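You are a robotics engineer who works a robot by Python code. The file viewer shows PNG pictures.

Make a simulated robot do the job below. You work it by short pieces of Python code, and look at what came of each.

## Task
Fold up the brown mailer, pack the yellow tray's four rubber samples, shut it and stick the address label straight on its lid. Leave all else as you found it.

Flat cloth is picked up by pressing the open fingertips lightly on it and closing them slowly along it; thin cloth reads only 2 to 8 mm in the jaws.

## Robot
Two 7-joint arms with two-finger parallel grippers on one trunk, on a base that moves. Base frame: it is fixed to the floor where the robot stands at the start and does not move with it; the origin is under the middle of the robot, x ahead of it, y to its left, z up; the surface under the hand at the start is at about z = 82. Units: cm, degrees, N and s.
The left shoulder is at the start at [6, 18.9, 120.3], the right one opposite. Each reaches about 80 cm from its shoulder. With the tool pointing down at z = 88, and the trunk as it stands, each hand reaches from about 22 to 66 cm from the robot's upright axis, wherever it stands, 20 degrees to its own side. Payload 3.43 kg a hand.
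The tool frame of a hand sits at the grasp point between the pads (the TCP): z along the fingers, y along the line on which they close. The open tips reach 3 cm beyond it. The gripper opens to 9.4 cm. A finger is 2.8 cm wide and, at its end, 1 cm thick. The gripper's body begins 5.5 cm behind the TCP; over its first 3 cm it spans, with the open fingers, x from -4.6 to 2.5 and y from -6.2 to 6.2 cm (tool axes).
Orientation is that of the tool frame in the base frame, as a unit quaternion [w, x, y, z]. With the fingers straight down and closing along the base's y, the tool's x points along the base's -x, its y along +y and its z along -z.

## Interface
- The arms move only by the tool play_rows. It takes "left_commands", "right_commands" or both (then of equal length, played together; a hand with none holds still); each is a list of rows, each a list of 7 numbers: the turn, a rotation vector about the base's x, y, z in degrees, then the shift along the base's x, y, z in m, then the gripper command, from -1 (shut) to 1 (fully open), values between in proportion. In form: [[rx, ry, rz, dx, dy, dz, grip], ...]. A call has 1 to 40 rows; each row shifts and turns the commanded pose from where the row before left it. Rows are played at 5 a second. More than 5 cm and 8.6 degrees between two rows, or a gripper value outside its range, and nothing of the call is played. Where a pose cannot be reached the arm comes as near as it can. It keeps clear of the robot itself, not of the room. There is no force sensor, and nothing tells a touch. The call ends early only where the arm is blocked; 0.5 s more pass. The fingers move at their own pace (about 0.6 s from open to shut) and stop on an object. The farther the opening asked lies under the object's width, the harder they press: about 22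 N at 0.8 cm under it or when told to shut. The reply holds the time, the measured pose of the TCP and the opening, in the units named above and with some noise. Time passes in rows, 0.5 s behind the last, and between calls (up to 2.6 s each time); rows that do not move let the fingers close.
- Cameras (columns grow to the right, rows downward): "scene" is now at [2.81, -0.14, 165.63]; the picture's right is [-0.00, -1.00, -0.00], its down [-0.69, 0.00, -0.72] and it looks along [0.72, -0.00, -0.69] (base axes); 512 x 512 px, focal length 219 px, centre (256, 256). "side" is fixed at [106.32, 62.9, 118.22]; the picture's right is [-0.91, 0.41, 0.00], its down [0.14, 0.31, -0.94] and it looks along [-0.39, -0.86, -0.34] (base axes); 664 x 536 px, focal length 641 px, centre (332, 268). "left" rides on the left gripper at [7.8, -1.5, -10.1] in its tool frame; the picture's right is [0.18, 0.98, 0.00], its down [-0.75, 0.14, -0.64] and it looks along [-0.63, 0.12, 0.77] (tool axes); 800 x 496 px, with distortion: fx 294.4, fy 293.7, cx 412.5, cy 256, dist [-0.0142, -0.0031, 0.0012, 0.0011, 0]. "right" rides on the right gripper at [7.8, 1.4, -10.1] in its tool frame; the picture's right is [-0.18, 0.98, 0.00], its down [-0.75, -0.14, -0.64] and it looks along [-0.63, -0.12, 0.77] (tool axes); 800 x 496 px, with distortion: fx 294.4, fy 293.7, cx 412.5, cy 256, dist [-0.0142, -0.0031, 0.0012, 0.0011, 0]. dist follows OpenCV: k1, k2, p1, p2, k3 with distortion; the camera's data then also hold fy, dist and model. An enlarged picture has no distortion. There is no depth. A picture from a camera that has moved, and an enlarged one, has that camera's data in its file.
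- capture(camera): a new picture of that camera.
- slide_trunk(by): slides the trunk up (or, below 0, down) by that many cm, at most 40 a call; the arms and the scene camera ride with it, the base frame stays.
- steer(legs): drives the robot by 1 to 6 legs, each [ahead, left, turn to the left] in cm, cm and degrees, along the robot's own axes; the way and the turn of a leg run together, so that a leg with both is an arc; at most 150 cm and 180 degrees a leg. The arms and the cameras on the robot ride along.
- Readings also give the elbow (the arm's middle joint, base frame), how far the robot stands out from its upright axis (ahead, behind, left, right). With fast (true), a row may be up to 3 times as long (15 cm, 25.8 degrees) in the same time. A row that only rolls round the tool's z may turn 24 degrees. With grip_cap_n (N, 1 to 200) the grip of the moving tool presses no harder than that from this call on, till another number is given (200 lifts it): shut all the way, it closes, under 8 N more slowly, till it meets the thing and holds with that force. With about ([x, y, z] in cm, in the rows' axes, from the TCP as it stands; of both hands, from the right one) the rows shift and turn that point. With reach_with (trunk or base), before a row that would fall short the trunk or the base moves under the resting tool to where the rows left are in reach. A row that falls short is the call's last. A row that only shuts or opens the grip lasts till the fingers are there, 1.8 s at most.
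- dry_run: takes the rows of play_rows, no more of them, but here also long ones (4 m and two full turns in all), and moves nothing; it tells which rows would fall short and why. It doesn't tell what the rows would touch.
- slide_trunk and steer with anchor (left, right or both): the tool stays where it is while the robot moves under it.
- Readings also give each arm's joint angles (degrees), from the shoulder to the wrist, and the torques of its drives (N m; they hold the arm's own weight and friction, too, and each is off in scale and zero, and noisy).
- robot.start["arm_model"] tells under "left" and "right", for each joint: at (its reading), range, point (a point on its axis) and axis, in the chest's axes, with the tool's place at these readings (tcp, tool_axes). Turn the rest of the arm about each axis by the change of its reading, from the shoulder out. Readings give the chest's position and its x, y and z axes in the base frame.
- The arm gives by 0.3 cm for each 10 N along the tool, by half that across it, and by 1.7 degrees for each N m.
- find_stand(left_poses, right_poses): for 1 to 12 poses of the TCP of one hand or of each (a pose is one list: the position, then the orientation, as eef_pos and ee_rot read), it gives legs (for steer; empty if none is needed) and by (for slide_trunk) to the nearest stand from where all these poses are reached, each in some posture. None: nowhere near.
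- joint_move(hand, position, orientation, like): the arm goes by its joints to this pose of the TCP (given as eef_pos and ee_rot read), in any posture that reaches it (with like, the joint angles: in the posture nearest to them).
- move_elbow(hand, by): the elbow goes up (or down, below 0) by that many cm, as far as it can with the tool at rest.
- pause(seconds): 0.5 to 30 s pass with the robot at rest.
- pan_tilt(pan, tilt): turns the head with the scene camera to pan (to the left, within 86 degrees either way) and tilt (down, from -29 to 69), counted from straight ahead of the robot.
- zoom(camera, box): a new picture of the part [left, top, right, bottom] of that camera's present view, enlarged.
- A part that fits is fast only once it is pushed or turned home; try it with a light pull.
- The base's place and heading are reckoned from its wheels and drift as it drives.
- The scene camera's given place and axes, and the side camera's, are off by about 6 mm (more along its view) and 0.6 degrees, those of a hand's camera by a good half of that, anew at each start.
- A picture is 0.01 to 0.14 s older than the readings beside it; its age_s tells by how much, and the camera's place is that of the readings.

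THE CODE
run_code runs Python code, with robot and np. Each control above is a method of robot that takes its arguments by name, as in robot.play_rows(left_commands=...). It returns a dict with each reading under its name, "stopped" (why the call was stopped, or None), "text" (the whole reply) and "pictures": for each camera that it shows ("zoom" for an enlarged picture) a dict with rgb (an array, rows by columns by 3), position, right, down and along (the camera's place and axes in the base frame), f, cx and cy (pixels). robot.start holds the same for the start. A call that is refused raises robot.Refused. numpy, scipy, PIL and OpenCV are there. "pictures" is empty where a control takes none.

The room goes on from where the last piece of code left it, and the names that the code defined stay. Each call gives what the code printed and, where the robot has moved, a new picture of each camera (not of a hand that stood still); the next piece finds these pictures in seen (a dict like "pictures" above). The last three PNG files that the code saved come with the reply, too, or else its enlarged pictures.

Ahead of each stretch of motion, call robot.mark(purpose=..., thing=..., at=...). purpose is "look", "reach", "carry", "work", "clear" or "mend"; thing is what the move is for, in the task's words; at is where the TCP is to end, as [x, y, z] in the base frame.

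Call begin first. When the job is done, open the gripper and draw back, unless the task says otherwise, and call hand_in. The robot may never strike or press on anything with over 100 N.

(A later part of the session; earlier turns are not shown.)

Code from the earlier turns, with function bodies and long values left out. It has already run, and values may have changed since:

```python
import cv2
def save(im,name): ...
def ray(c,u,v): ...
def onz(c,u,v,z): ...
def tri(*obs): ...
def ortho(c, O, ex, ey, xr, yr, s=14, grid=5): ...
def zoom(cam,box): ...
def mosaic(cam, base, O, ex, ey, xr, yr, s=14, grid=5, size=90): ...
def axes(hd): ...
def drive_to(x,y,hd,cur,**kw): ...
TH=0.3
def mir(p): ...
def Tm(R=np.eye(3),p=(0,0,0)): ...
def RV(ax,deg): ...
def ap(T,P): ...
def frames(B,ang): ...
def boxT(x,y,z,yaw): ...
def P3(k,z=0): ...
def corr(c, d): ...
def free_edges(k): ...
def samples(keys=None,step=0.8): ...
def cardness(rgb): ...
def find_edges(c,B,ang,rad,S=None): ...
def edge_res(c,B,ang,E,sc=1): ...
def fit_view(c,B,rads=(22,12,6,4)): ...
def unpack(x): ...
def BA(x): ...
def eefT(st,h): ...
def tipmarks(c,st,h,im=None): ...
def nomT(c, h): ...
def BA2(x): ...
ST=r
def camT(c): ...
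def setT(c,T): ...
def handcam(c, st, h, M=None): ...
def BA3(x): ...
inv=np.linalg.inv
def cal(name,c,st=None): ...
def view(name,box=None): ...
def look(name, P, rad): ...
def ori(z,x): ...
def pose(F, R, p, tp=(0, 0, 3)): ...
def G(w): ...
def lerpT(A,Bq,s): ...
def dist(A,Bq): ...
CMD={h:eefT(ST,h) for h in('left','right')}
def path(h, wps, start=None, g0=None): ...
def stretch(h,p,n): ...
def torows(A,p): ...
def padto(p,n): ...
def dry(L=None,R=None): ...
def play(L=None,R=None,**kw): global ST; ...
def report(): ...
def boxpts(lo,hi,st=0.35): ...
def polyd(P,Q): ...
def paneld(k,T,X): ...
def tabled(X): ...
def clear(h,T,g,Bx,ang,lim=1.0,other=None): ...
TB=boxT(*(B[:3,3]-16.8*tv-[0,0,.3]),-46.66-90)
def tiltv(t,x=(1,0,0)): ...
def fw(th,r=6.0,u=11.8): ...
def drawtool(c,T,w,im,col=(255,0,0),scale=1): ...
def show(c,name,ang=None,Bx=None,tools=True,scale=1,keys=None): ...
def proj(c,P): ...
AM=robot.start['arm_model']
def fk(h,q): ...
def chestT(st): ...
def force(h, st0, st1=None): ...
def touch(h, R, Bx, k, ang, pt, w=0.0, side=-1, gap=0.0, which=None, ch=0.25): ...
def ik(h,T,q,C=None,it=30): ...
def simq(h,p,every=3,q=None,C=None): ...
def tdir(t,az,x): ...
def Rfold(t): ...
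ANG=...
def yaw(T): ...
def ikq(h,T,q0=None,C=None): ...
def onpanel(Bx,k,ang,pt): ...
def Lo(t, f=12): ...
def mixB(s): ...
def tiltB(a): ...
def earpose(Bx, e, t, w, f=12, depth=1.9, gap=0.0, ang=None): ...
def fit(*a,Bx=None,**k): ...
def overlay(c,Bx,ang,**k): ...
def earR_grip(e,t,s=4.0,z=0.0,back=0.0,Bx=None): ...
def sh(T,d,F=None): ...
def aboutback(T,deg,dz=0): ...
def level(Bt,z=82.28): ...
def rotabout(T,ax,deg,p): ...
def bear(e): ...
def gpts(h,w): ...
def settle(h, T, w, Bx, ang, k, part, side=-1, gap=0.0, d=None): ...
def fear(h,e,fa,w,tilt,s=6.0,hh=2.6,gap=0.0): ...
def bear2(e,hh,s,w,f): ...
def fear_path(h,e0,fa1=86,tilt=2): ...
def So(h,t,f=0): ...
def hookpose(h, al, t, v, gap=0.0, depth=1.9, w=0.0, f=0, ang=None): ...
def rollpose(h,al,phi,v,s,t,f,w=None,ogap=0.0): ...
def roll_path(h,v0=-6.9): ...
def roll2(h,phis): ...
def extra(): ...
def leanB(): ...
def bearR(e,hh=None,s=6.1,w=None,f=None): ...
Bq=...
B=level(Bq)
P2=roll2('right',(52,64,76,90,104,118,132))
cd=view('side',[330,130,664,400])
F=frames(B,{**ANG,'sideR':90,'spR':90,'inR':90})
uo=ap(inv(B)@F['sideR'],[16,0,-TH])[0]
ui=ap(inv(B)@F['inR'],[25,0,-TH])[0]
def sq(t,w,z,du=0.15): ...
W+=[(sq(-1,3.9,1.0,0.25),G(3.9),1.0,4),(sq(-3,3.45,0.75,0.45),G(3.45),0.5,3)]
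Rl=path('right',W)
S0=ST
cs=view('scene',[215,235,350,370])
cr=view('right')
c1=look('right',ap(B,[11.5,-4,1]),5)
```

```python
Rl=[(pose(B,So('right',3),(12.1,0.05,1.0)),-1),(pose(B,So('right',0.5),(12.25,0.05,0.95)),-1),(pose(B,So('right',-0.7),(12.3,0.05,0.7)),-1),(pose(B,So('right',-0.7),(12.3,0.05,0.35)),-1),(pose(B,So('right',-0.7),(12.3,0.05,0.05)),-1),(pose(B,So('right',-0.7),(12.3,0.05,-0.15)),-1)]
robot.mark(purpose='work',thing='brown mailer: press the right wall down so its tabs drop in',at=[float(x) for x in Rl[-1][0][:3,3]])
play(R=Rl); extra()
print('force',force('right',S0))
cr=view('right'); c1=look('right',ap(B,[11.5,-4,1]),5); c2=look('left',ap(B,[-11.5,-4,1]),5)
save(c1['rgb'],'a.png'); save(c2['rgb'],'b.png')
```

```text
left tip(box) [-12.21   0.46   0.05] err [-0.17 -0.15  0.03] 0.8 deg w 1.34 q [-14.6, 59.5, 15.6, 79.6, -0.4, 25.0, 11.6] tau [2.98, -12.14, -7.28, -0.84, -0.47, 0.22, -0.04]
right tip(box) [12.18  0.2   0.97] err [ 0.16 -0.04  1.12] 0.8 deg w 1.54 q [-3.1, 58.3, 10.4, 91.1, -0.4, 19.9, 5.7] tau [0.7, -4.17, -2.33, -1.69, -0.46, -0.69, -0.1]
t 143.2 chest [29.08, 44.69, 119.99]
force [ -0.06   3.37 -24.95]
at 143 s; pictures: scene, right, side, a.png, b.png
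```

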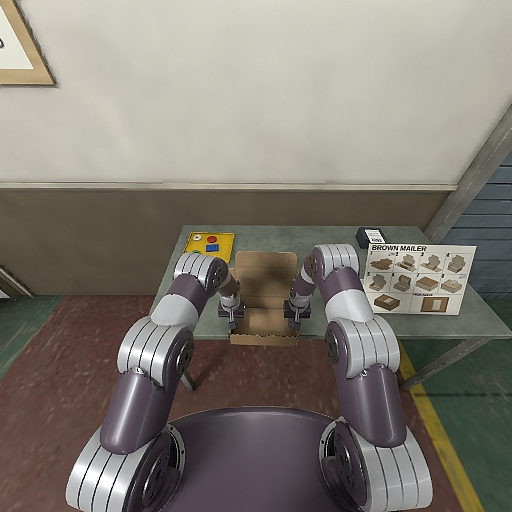

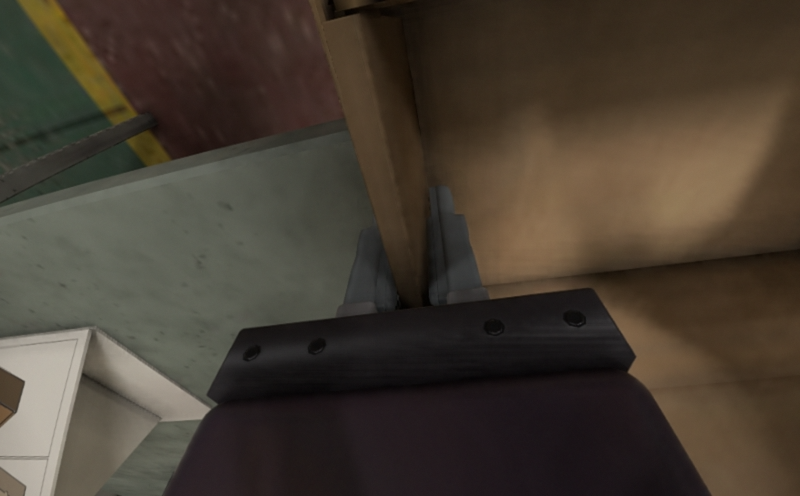

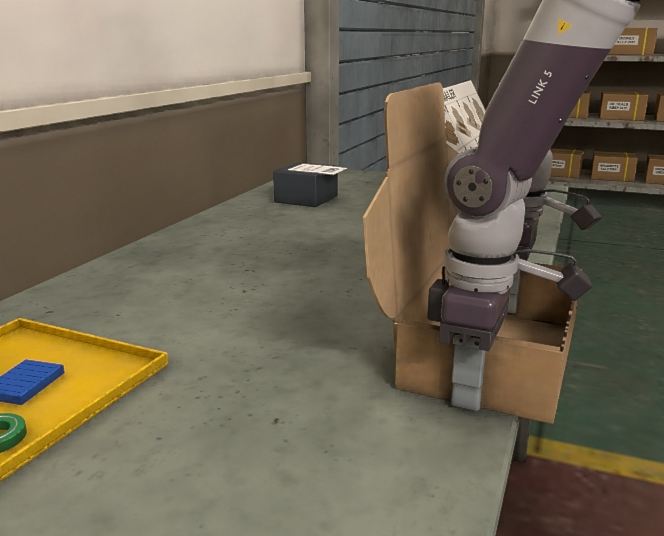

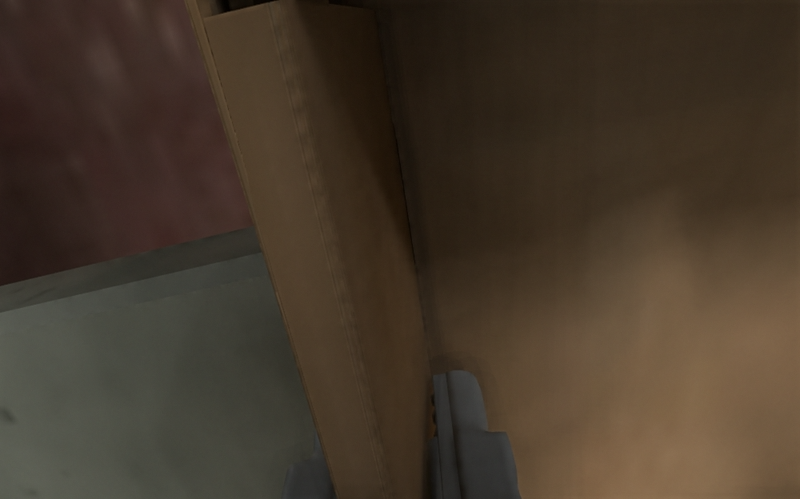

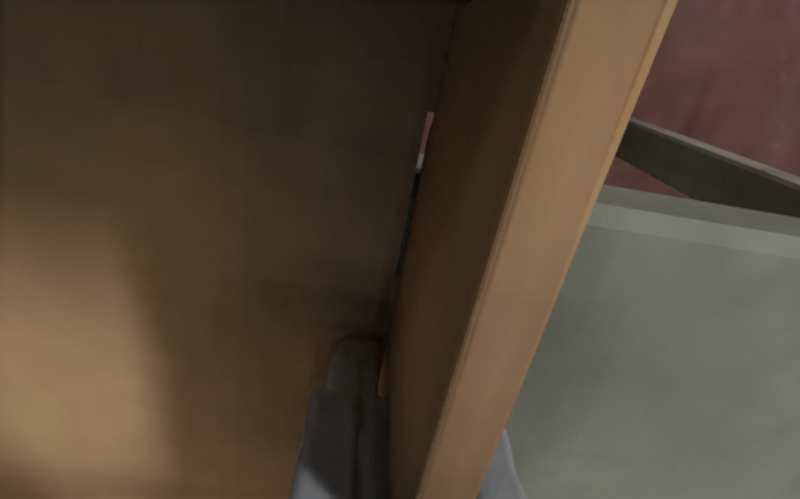

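```python
Rl=[(pose(B,So('right',-1.5),(12.35,0.05,0.6)),-1),(pose(B,So('right',-1.5),(12.4,0.05,1.05)),-1),(pose(B,So('right',0.5),(12.4,0.05,1.15)),-1),(pose(B,So('right',2.2),(12.4,0.05,1.2)),-1),(pose(B,So('right',2.2),(12.4,0.05,1.2)),-1)]
robot.mark(purpose='work',thing='brown mailer: press the right inner wall out to its slots',at=[float(x) for x in Rl[-1][0][:3,3]])
play(R=Rl); extra()
print('force',force('right',S0))
c1=look('right',ap(B,[11.5,-4,1]),5)
save(c1['rgb'],'a.png')
```

```text
left tip(box) [-12.28   0.5    0.02] err [-0.09 -0.12  0.  ] 0.9 deg w 1.34 q [-14.6, 58.8, 15.9, 80.4, 0.0, 24.5, 11.2] tau [4.48, -11.98, -7.37, -1.71, -0.72, 0.32, -0.03]
right tip(box) [12.35  0.18  1.14] err [ 0.18  0.   -0.06] 1.8 deg w 1.37 q [-2.5, 57.4, 10.7, 92.1, 1.4, 19.5, 3.5] tau [3.63, -16.99, -9.25, -2.45, -0.64, 0.39, -0.3]
t 144.3 chest [29.4, 44.43, 120.04]
force [ 6.78 -1.85  9.27]
at 144 s; pictures: scene, side, a.png
```

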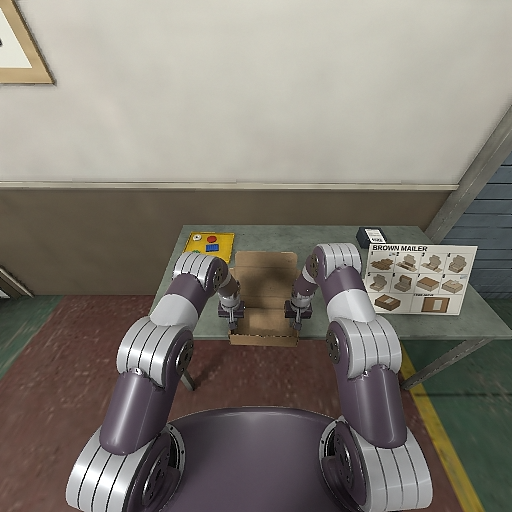

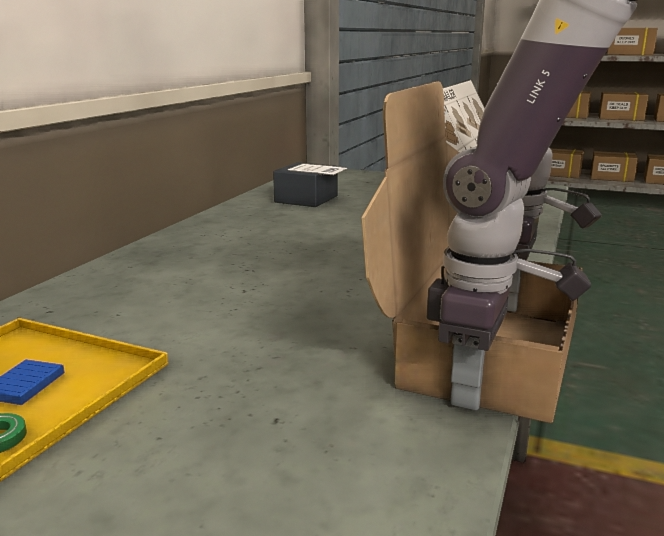

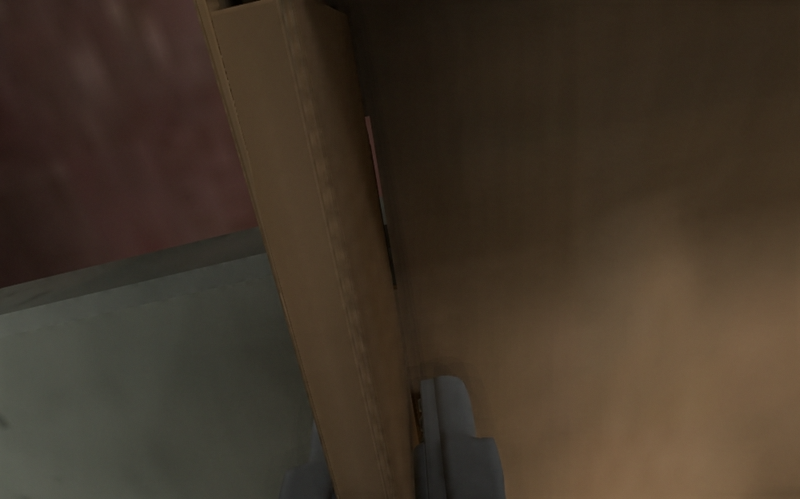

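```python
Rl=[(pose(B,So('right',0.5),(12.35,0.05,0.95)),-1),(pose(B,So('right',-1.2),(12.35,0.05,0.6)),-1),(pose(B,So('right',-1.5),(12.35,0.05,0.25)),-1),(pose(B,So('right',-1.5),(12.35,0.05,0.0)),-1),(pose(B,So('right',-1.5),(12.35,0.05,0.0)),-1)]
robot.mark(purpose='work',thing='brown mailer: press the right wall down so its tabs drop in',at=[float(x) for x in Rl[-1][0][:3,3]])
play(R=Rl); extra()
print('force',force('right',S0))
c1=look('right',ap(B,[11.5,-4,1]),5); c2=look('right',ap(B,[12.2,-7.5,8]),1.5);  c3=look('left',ap(B,[-12.2,-7.5,8]),1.5)
save(c1['rgb'],'a.png'); save(c2['rgb'],'b.png'); save(c3['rgb'],'c.png')
```

```text
left tip(box) [-12.32   0.38   0.19] err [-0.15 -0.02  0.17] 0.7 deg w 1.34 q [-14.5, 59.4, 15.7, 79.8, -0.4, 24.9, 11.5] tau [2.37, -11.9, -7.51, -1.33, -0.25, 0.29, -0.09]
right tip(box) [12.29  0.15  0.96] err [ 0.08 -0.06  0.96] 0.9 deg w 1.31 q [-3.2, 58.3, 10.5, 91.0, -2.2, 20.2, 7.7] tau [-0.57, -6.98, -3.9, -2.07, -0.37, -0.61, -0.21]
t 145.4 chest [28.95, 44.5, 120.08]
force [ -2.7    2.38 -18.01]
at 145 s; pictures: scene, side, a.png, b.png, c.png
```

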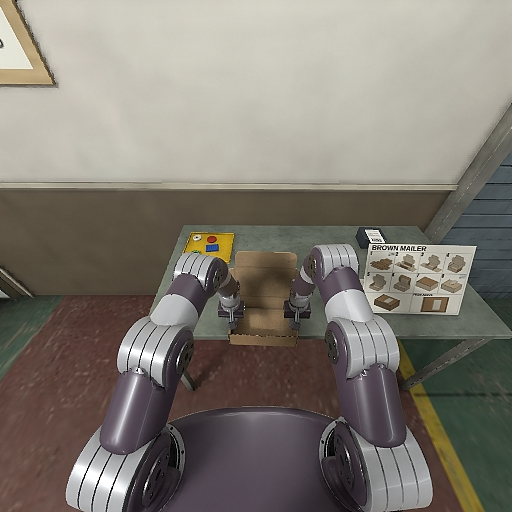

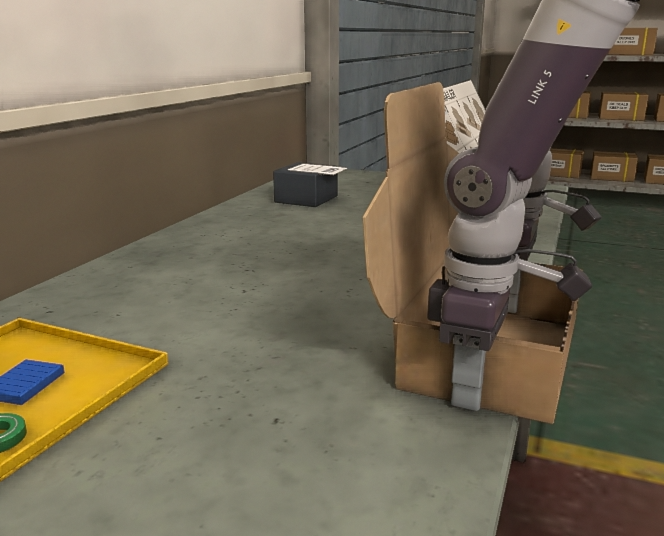

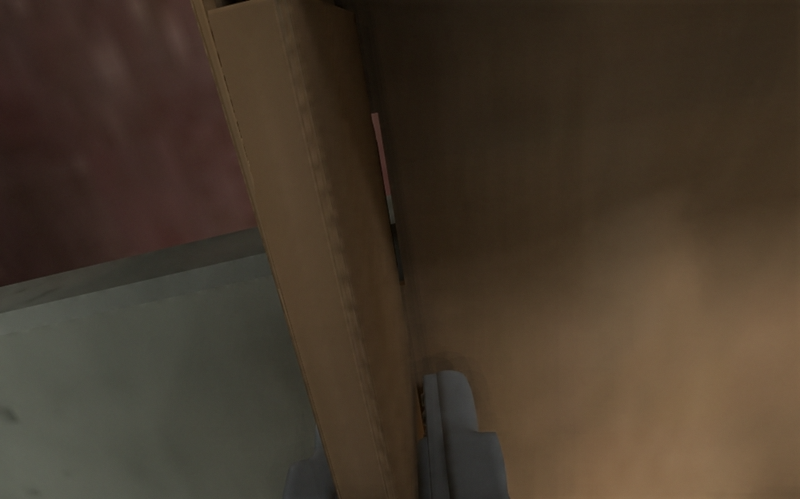

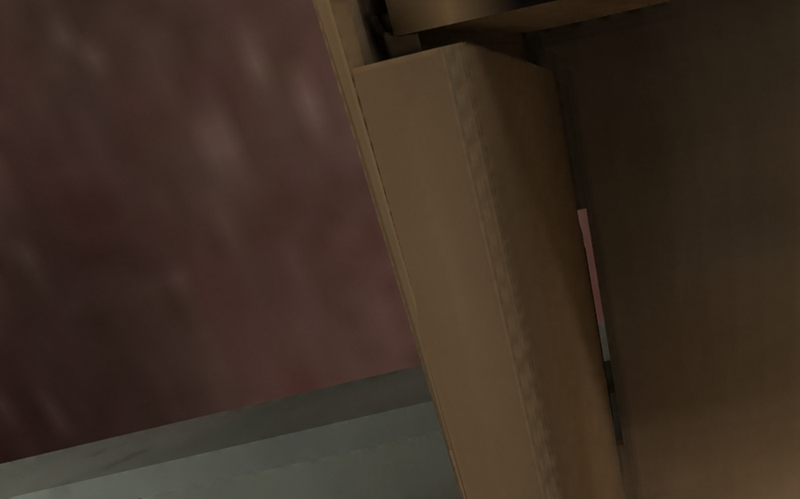

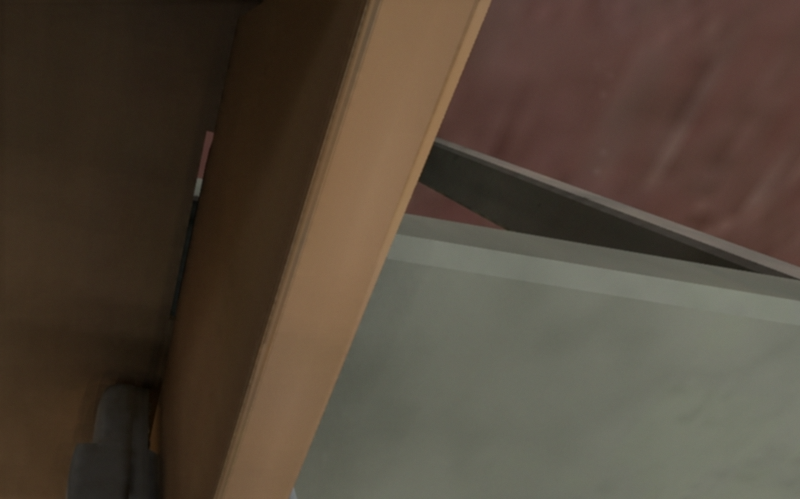

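```python
for h in('left','right'): print(h,AM[h]['range'])
print(np.round(AM['left']['point'],1),np.round(AM['left']['tcp'],1),AM['left']['at'])
c0=view('scene')
ex,ey=TB[:3,0],TB[:3,1]
O=TB[:3,3].copy(); O[2]=0
im=mosaic('scene',c0,O,ex,ey,(-200,40),(-70,110),s=4,grid=20,size=130)
save(im,'a.png')
c=view('scene',[0,150,260,410]); save(c['rgb'],'b.png')
im=mosaic('scene',c0,TB[:3,3],ex,ey,(-60,10),(-5,85),s=10,grid=5,size=90); save(im,'c.png')
```

```text
left [[-129.0, 129.0], [-18.0, 155.0], [-26.0, 95.0], [2.0, 147.0], [-164.0, 164.0], [-115.0, 55.0], [-172.0, 172.0]]
right [[-129.0, 129.0], [-18.0, 155.0], [-26.0, 95.0], [2.0, 147.0], [-164.0, 164.0], [-115.0, 55.0], [-172.0, 172.0]]
[[  5.9  19.  -10. ]
 [  5.9  19.    0. ]
 [ 12.1  18.6  14.6]
 [ 25.8  17.9  23.3]
 [ 33.4  17.4  17.9]
 [ 43.4  16.9   2.5]
 [ 43.4  16.9  -4.5]] [ 43.4  16.9 -18. ] [-3.18, 23.0, 22.55, 101.65, 0.0, 32.79, 3.18]
at 145 s; pictures: a.png, b.png, c.png
```

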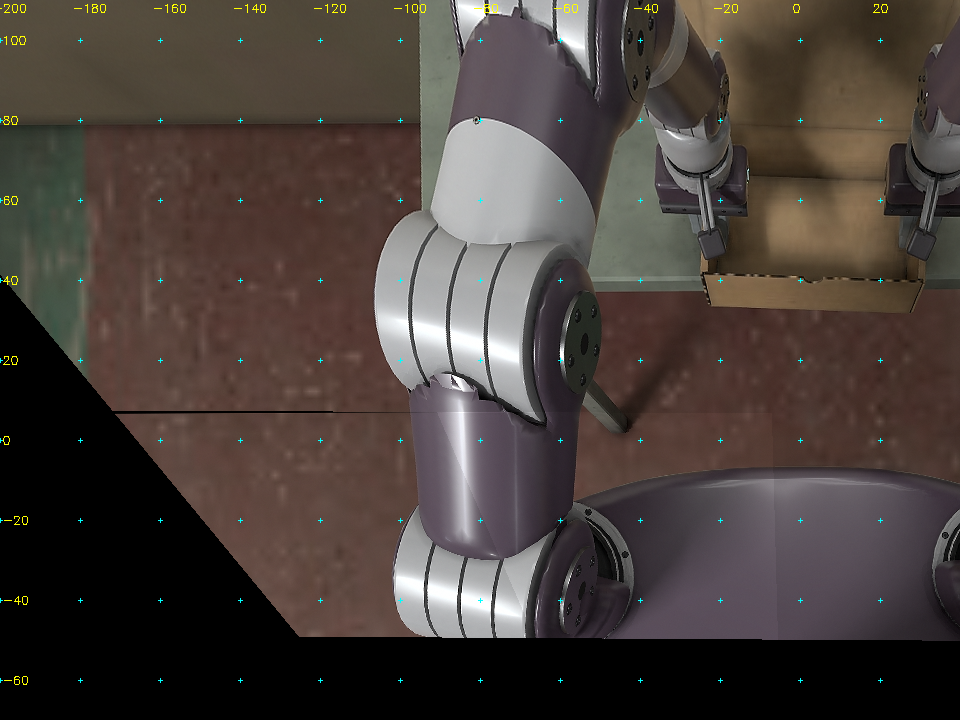

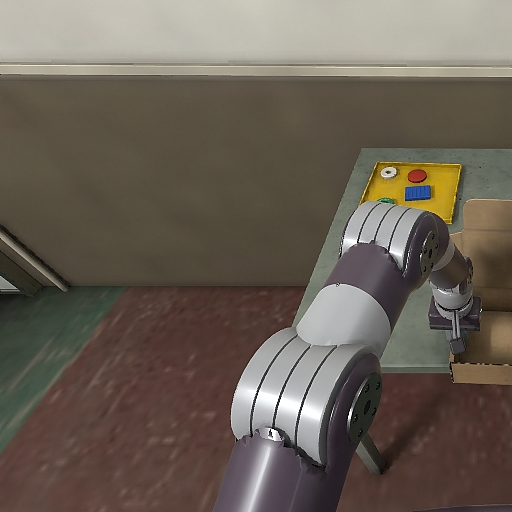

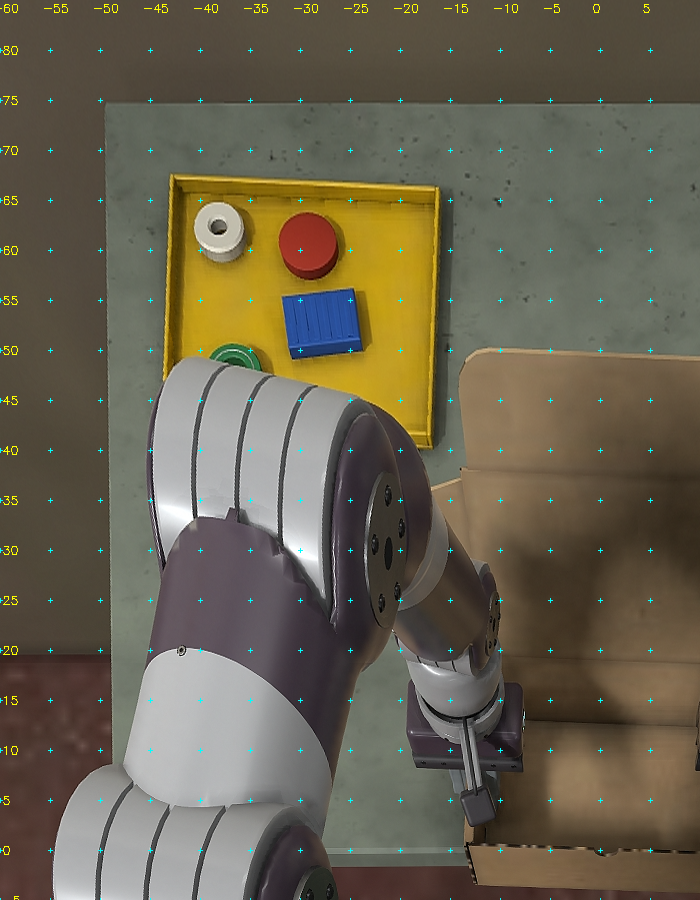

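```python
s0=robot.start['pictures']['scene']
im=ortho(s0,O,ex,ey,(-200,40),(-110,90),s=4,grid=20); save(im,'a.png')
save(cv2.resize(s0['rgb'],None,fx=2,fy=2,interpolation=cv2.INTER_CUBIC),'b.png')
C=chestT(ST)
def vbox(d,l,yw=0): return C@Tm(RV((0,0,1),-90+yw),(d,l,82.28-C[2,3]))
A0={**ANG,'back':88,'front':88}
def tuckgrip(Bx,ang,depth=4.0,u=0,cam=1):
    F=frames(Bx,ang)['tuck']
    return pose(F,ori((0,-1,0),(0,0,cam)),(u,39.27-depth,-TH/2))
def flapgrip(Bx,h,ang,beta,cam=1,s=9.6,d=3.7):
    sg=-1 if h=='left' else 1; F=frames(Bx,ang)['dustL' if sg<0 else 'dustR']; b=np.radians(beta)
    return pose(F,ori((-sg*np.sin(b),-np.cos(b),0),(sg*cam,0,0)),(sg*(11.52+d),16.04+s,-TH/2))
for d in(46,52,58):
    Bv=vbox(d,-6)
    for cam in(1,-1):
        q=ST['left_joint angles']; out=[]
        for psi in(0,30,60,80,100):
            q,e=ikq('left',tuckgrip(Bv,{**A0,'tuck':psi},cam=cam,u=-3),q,C); out.append((psi,q.astype(int).tolist(),e))
        print('tuck',d,cam); [print('   ',o) for o in out]
```

```text
tuck 46 1
    (0, [-24, 50, -5, 79, 1, 54, 23], np.float64(15.22))
    (30, [-31, 33, 0, 99, -32, 28, 57], np.float64(0.0))
    (60, [-40, 13, 41, 98, -121, 39, 151], np.float64(0.0))
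    (80, [-43, -6, 94, 59, -126, 54, 153], np.float64(0.67))
    (100, [-40, -1, 94, 55, -136, 54, 158], np.float64(7.4))
tuck 46 -1
    (0, [-24, 50, -6, 78, 1, 54, -157], np.float64(14.49))
    (30, [-31, 33, 0, 99, -32, 28, -124], np.float64(0.0))
    (60, [-40, 13, 41, 98, -120, 39, -29], np.float64(0.0))
    (80, [-43, -6, 94, 59, -126, 54, -27], np.float64(0.66))
    (100, [-40, -1, 94, 55, -136, 54, -22], np.float64(7.39))
tuck 52 1
    (0, [-21, 57, -7, 69, 1, 54, 21], np.float64(16.74))
    (30, [-27, 43, -4, 85, -23, 33, 44], np.float64(0.0))
    (60, [-34, 21, 36, 88, -120, 34, 145], np.float64(0.0))
    (80, [-37, 11, 77, 60, -133, 54, 157], np.float64(0.01))
    (100, [-35, 16, 94, 32, -139, 54, 156], np.float64(5.2))
tuck 52 -1
    (0, [-21, 58, -6, 71, 1, 54, -159], np.float64(20.66))
    (30, [-27, 43, -4, 85, -23, 33, -136], np.float64(0.0))
    (60, [-34, 21, 36, 88, -121, 33, -35], np.float64(0.0))
    (80, [-37, 11, 77, 60, -133, 54, -23], np.float64(0.01))
    (100, [-35, 16, 94, 32, -139, 54, -24], np.float64(5.2))
tuck 58 1
    (0, [-20, 58, -6, 60, 1, 54, 19], np.float64(16.14))
    (30, [-24, 54, -5, 64, -17, 42, 34], np.float64(0.01))
    (60, [-30, 27, 40, 70, -112, 27, 131], np.float64(0.0))
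    (80, [-32, 27, 58, 61, -138, 51, 158], np.float64(0.02))
    (100, [-31, 36, 94, 3, -142, 54, 153], np.float64(1.85))
tuck 58 -1
    (0, [-20, 58, -7, 59, 1, 54, -161], np.float64(14.47))
    (30, [-24, 54, -5, 65, -17, 42, -146], np.float64(0.01))
    (60, [-30, 27, 39, 71, -112, 27, -48], np.float64(0.0))
    (80, [-32, 28, 57, 62, -138, 51, -22], np.float64(0.02))
    (100, [-31, 36, 94, 3, -142, 54, -27], np.float64(1.85))
at 145 s; pictures: a.png, b.png
```

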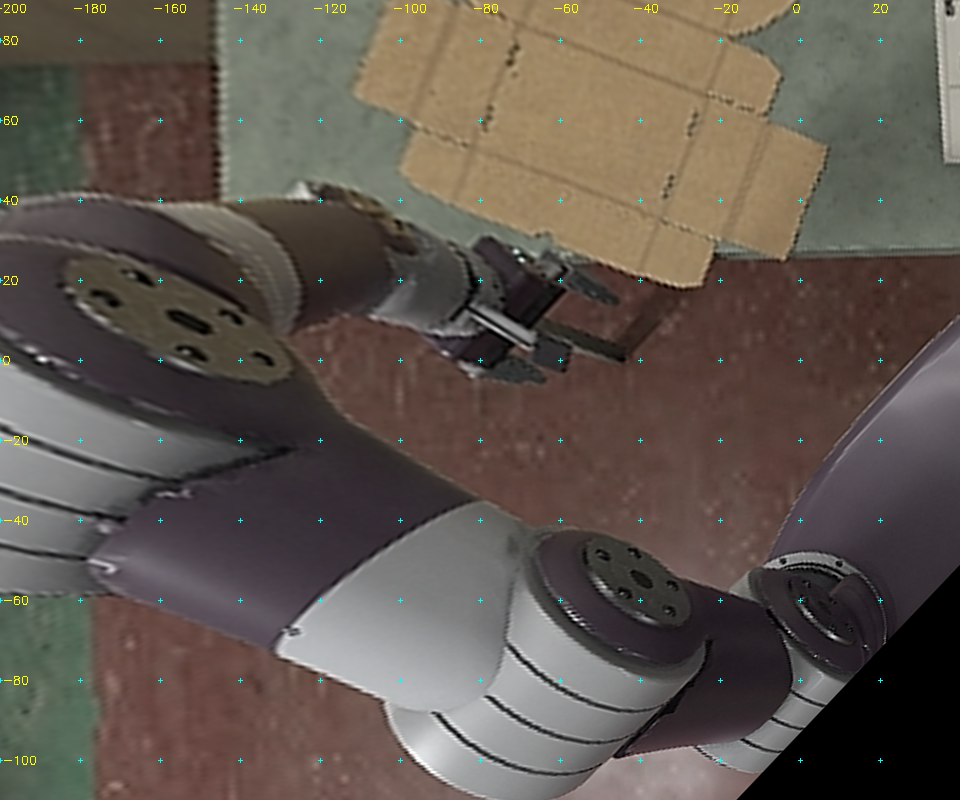

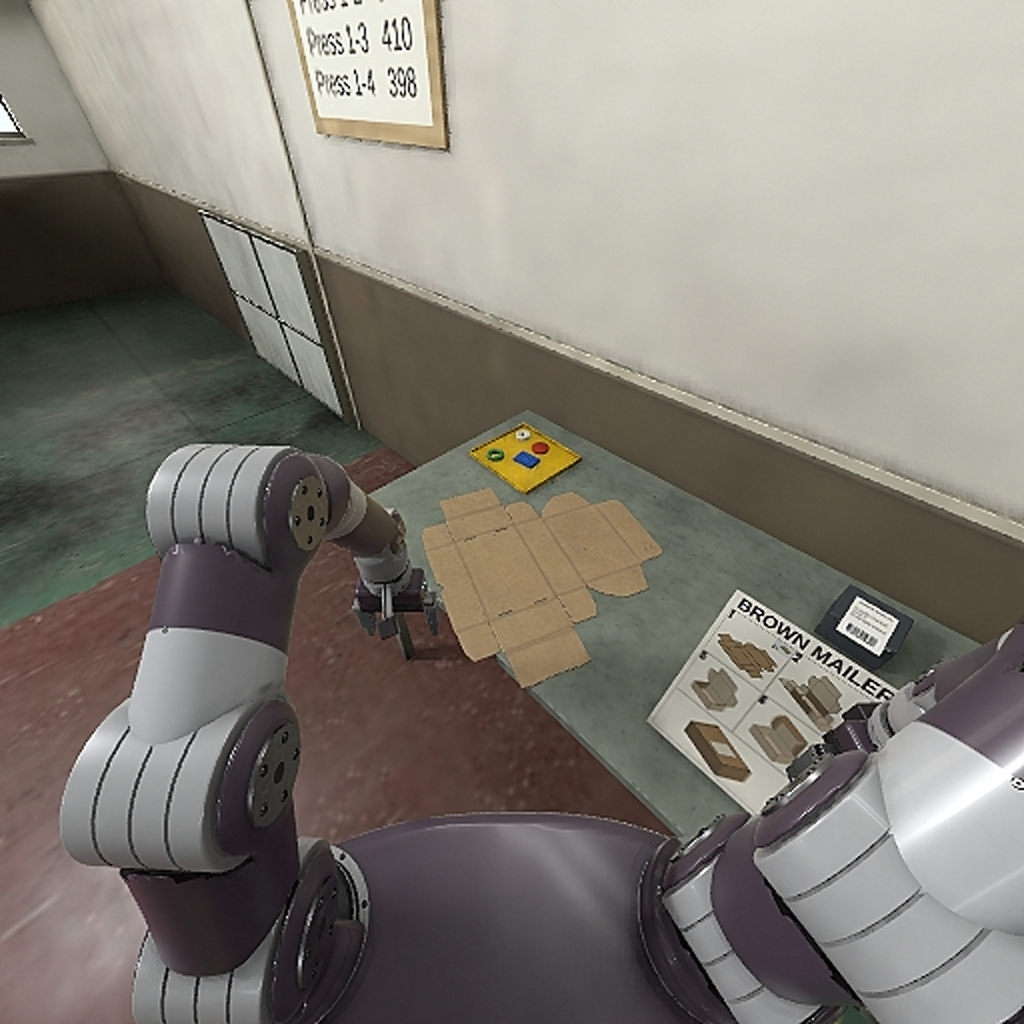

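```python
def tuckgrip(Bx,ang,depth=4.0,u=0,cam=1,beta=0):
    F=frames(Bx,ang)['tuck']; b=np.radians(beta)
    return pose(F,ori((-np.sin(b),-np.cos(b),0),(0,0,cam)),(u,39.27-depth,-TH/2))
for dz in(0,10):
  Cz=Tm(np.eye(3),(0,0,dz))@C
  for d in(49,54):
    Bv=vbox(d,0)
    q=[-10,30,20,95,0,-15,0]; print('dz',dz,'d',d,'tuck')
    for psi in(45,60,80,95):
        q,e=ik('right',tuckgrip(Bv,{**A0,'tuck':psi},u=7,beta=10,depth=6),q,Cz,it=80); print('   ',psi,q.round(0),round(e,2))
    print(' flap')
    q=[-10,30,20,95,0,-15,0]; res=[]
    for fl,ld in((97,0),(97,20),(97,42)):
        q,e=ik('right',flapgrip(Bv,'right',{**A0,'dustR':fl,'lid':ld},35,s=10.3,d=4),q,Cz,it=80); res.append((fl,ld,q.round(0),round(e,2)))
    q=res[0][2]
    for fl in(75,50,25,0):
        q,e=ik('right',flapgrip(Bv,'right',{**A0,'dustR':fl,'lid':0},35,s=10.3,d=4),q,Cz,it=80); res.insert(0,(fl,0,q.round(0),round(e,2)))
    for r in res: print('   ',*r)
```

```text
dz 0 d 49 tuck
    45 [-12.  21.  21. 106.  -8. -11.  17.] 0.01
    60 [-14.  16.  35. 107.   3. -37.   5.] 0.01
    80 [-15.  20.  51. 100.   5. -69.   1.] 0.0
    95 [-16.  28.  59.  89.   6. -89.  -1.] 0.0
 flap
    0 0 [  10.   51.   -7.   80.   41.   54. -125.] 3.52
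    25 0 [  11.   23.   60.   44.   43.   54. -101.] 0.01
    50 0 [  6.   3.  76.  53.  48.  33. -83.] 0.0
    75 0 [ -4.   3.  63.  77.  52.   8. -60.] 0.0
    97 0 [-15.  39.  -3. 120.  62. -14. -42.] 0.0
    97 20 [-20.  28.  30. 119.  26. -50.   1.] 0.0
    97 42 [-26.  40.  51. 105.  29. -90.  13.] 0.0
dz 0 d 54 tuck
    45 [-11.  32.  11.  99. -24.  -6.  32.] 0.01
    60 [-12.  22.  35.  95.   0. -29.   6.] 0.0
    80 [-13.  24.  49.  89.   3. -61.   1.] 0.0
    95 [-13.  33.  56.  79.   3. -81.  -1.] 0.0
 flap
    0 0 [   9.   64.   -8.   59.   41.   54. -121.] 5.73
    25 0 [  10.   64.  -16.   83.   46.   50. -105.] 0.01
    50 0 [   5.   52.  -11.  102.   64.   27. -101.] 0.01
    75 0 [  -4.   52.  -19.  117.  103.    7. -112.] 0.01
    97 0 [-13.  49. -13. 112.  92. -11. -75.] 0.01
    97 20 [-17.  30.  31. 108.  26. -42.  -4.] 0.0
    97 42 [-21.  40.  51.  97.  25. -81.   8.] 0.0
dz 10 d 49 tuck
    45 [-12.  33.  27. 101.  -4. -25.  12.] 0.0
    60 [-14.  34.  37. 100.   2. -50.   6.] 0.0
    80 [-15.  42.  50.  90.   5. -79.   2.] 0.0
    95 [-16.  53.  54.  77.   6. -96.  -0.] 0.0
 flap
    0 0 [  11.   81.  -15.   67. -141.  -62.   56.] 0.01
    25 0 [  11.   65.   -5.   91. -119.  -39.   52.] 0.0
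    50 0 [  6.  49.  13.  99. -77. -25.  35.] 0.0
    75 0 [ -4.  28.  48.  85. -25. -15.  15.] 0.01
    97 0 [-15.  41.  24. 100.  36. -20. -16.] 0.01
    97 20 [-20.  38.  49.  97.  24. -56.   5.] 0.01
    97 42 [-26.  55.  64.  77.  29. -88.  12.] 0.0
dz 10 d 54 tuck
    45 [-11.  40.  22.  91.  -9. -17.  16.] 0.0
    60 [-12.  39.  33.  91.   0. -42.   6.] 0.01
    80 [-13.  46.  44.  82.   3. -71.   2.] 0.0
    95 [-13.  57.  47.  70.   3. -88.  -1.] 0.0
 flap
    0 0 [   9.   83.  -20.   77.   41.   54. -123.] 6.68
    25 0 [  10.   51.   52.   23.   43.   54. -100.] 0.01
    50 0 [  5.  31.  86.  10.  42.  37. -76.] 0.0
    75 0 [ -4.  21.  82.  36.  37.  11. -46.] 0.0
    97 0 [-13.  52.  11.  95.  48. -15. -30.] 0.01
    97 20 [-17.  44.  40.  92.  23. -50.   1.] 0.01
    97 42 [-21.  59.  54.  75.  25. -83.   9.] 0.0
at 145 s; pictures: none, as the robot has not moved
```

```python
def baseT(st):
    x,y,hd=st['robot x, y, heading']; return Tm(RV((0,0,1),hd),(x,y,0))
RB=baseT(ST); print('robot in TB',ap(inv(TB),RB[:3,3]),yaw(inv(TB)@RB),'box in robot',ap(inv(RB),B[:3,3]),yaw(inv(RB)@B))
gL=inv(B)@pose(B,(inv(B)@CMD['left'])[:3,:3],(-12.38,0.36,0.12)); gR=inv(B)@pose(B,So('right',-0.8),(12.28,0.1,1.0))
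print(gL[:3,:3],gR[:3,:3])
Bup=RB@boxT(49,0,82.28+3.5,-90)
Bs=[B]+[Tm(np.eye(3),(0,0,z-82.28))@level(lerpT(B,Bup,s)) for s,z in((0,82.9),(0.15,83.9),(0.45,84.9),(0.75,85.5),(1,85.78))]
Lp=[(b@gL,-1) for b in Bs]; Rp=[(b@gR,-1) for b in Bs]
dry(L=Lp,R=Rp)
robot.mark(purpose='carry',thing='brown mailer: lift it to carry it to the yellow tray',at=[float(x) for x in Rp[-1][0][:3,3]])
play(L=Lp,R=Rp); extra(); B=Bs[-1]; report()
cs=view('scene',[195,235,330,370]); cd=view('side',[300,200,664,494])
show(cs,'a.png',scale=2); save(cd['rgb'],'b.png')
```

```text
robot in TB [ -2.26 -43.67 -81.98] 90.66 box in robot [48.26 -4.72 82.28] -92.01404977971272
[[-0.02 -1.   -0.01]
 [-1.    0.02  0.  ]
 [-0.    0.01 -1.  ]] [[-0.   -1.    0.01]
 [-1.   -0.    0.  ]
 [ 0.   -0.01 -1.  ]]
left 6 rows: every row is in reach
right 6 rows: every row is in reach
left tip(box) [-17.16   0.61   3.39] err [ 0.12 -0.03 -0.23] 0.8 deg w 1.34 q [-8.3, 52.5, 16.4, 85.1, 0.2, 25.7, 6.8] tau [2.07, -13.37, -9.52, -3.61, -0.18, 0.13, -0.14]
right tip(box) [7.38 1.06 4.8 ] err [0.09 0.12 0.3 ] 0.7 deg w 1.3 q [-9.5, 54.6, 8.6, 90.6, -1.8, 26.5, 11.6] tau [0.7, -15.6, -8.94, -3.79, -0.45, 0.28, -0.2]
t 147.1 chest [29.51, 44.49, 120.0]
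left tip(box) [-12.41   0.47  -0.11] err [ 0.12 -0.03 -0.23] 0.8 deg w 1.34 q [-8.3, 52.5, 16.4, 85.1, 0.2, 25.7, 6.8] tau [2.07, -13.37, -9.52, -3.61, -0.18, 0.13, -0.14]
right tip(box) [12.14  0.06  1.3 ] err [0.09 0.12 0.3 ] 0.7 deg w 1.3 q [-9.5, 54.6, 8.6, 90.6, -1.8, 26.5, 11.6] tau [0.7, -15.6, -8.94, -3.79, -0.45, 0.28, -0.2]
t 147.1 chest [29.51, 44.49, 120.0]
at 147 s; pictures: scene, right, left, side, a.png, b.png
```

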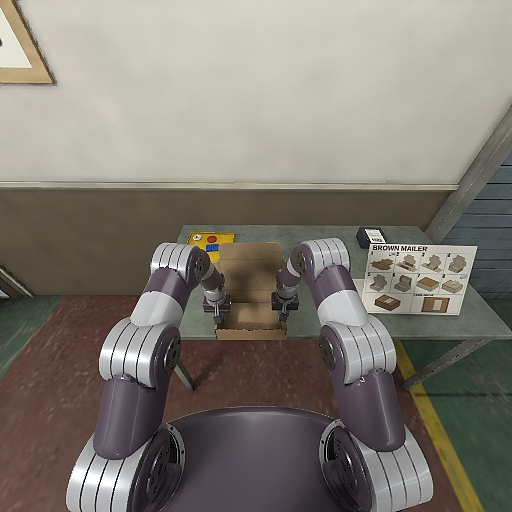

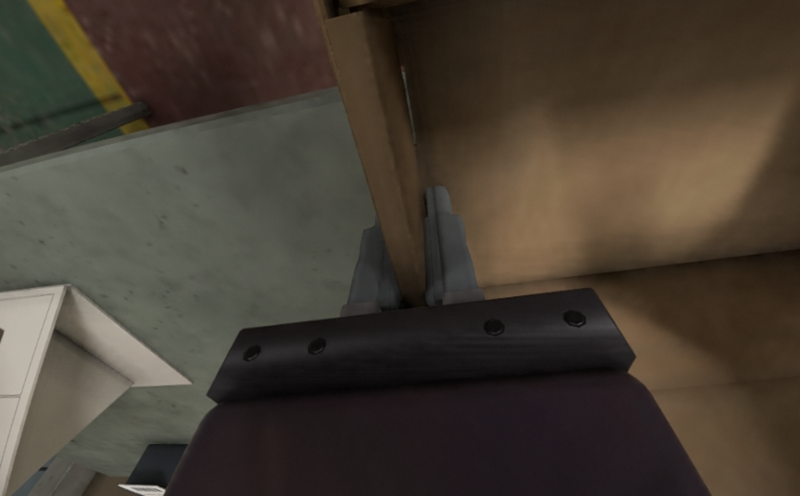

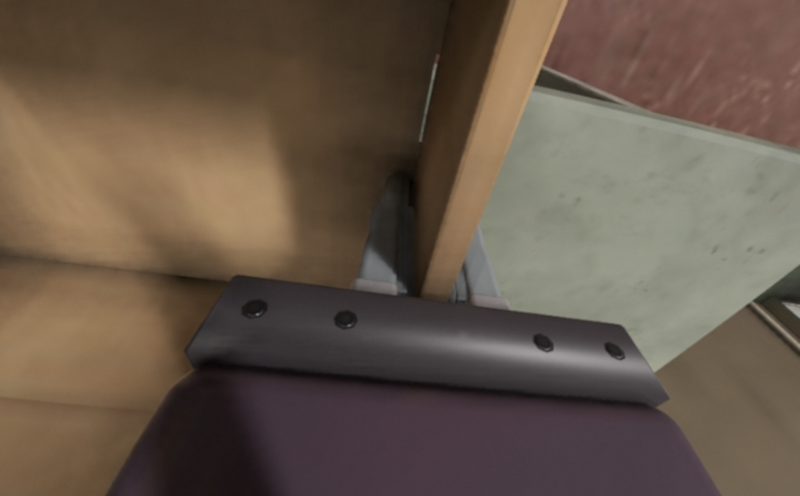

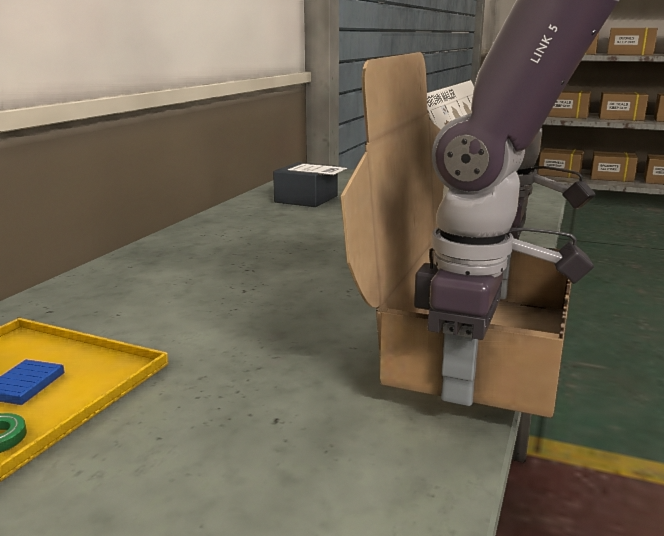

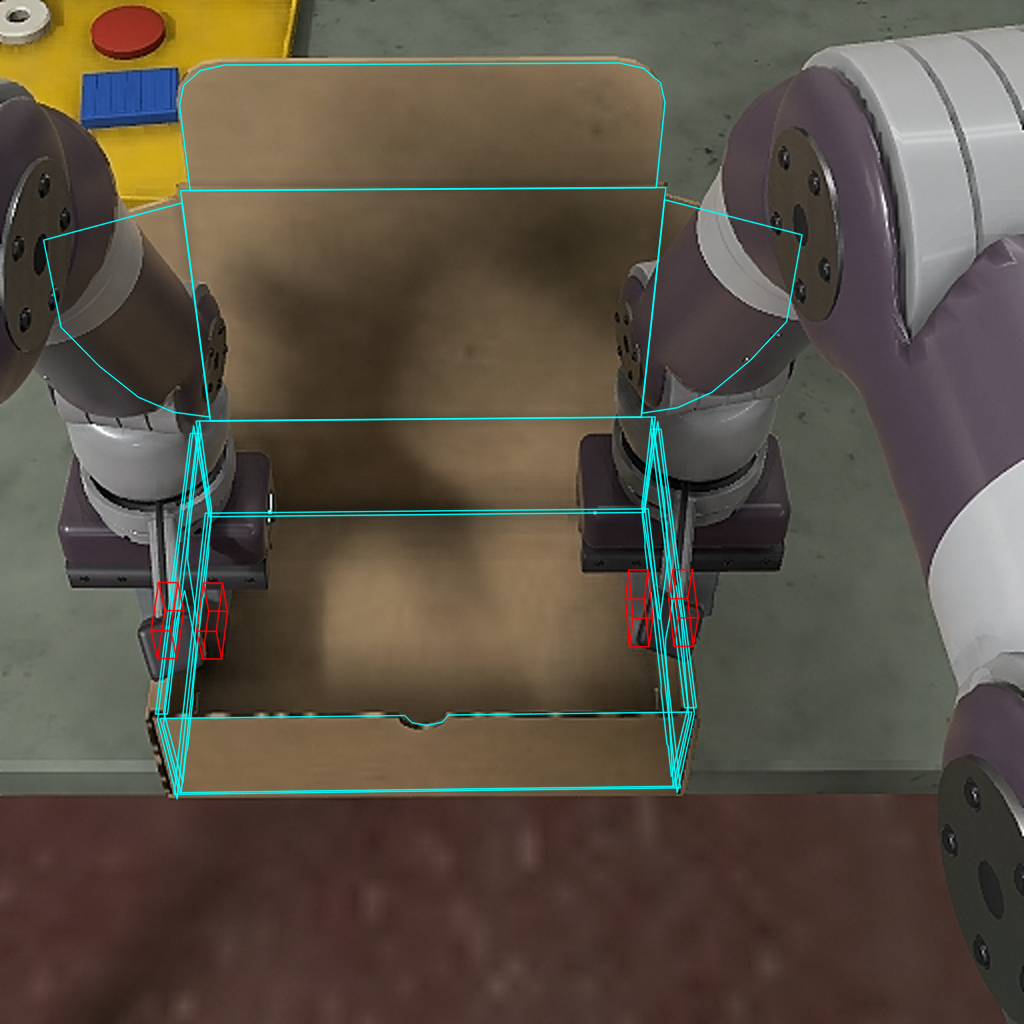

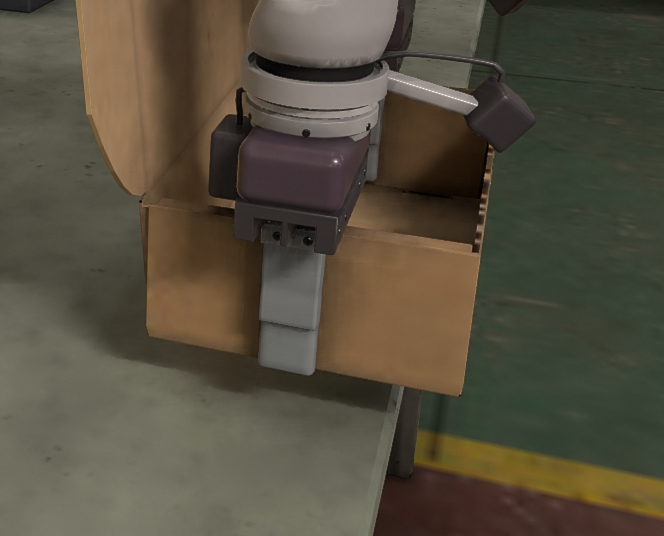

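```python
LM={}
LM['tray_scene']=view('scene',[175,215,245,285]); LM['tray_side']=view('side',[0,300,240,494]); LM['disp_side']=view('side',[255,140,366,230]); LM['disp_scene']=view('scene',[335,205,420,290])
save(cv2.resize(LM['tray_scene']['rgb'],None,fx=2,fy=2,interpolation=cv2.INTER_CUBIC),'a.png'); save(LM['tray_side']['rgb'],'b.png'); save(LM['disp_side']['rgb'],'c.png')
```

```text
at 147 s; pictures: a.png, b.png, c.png
```

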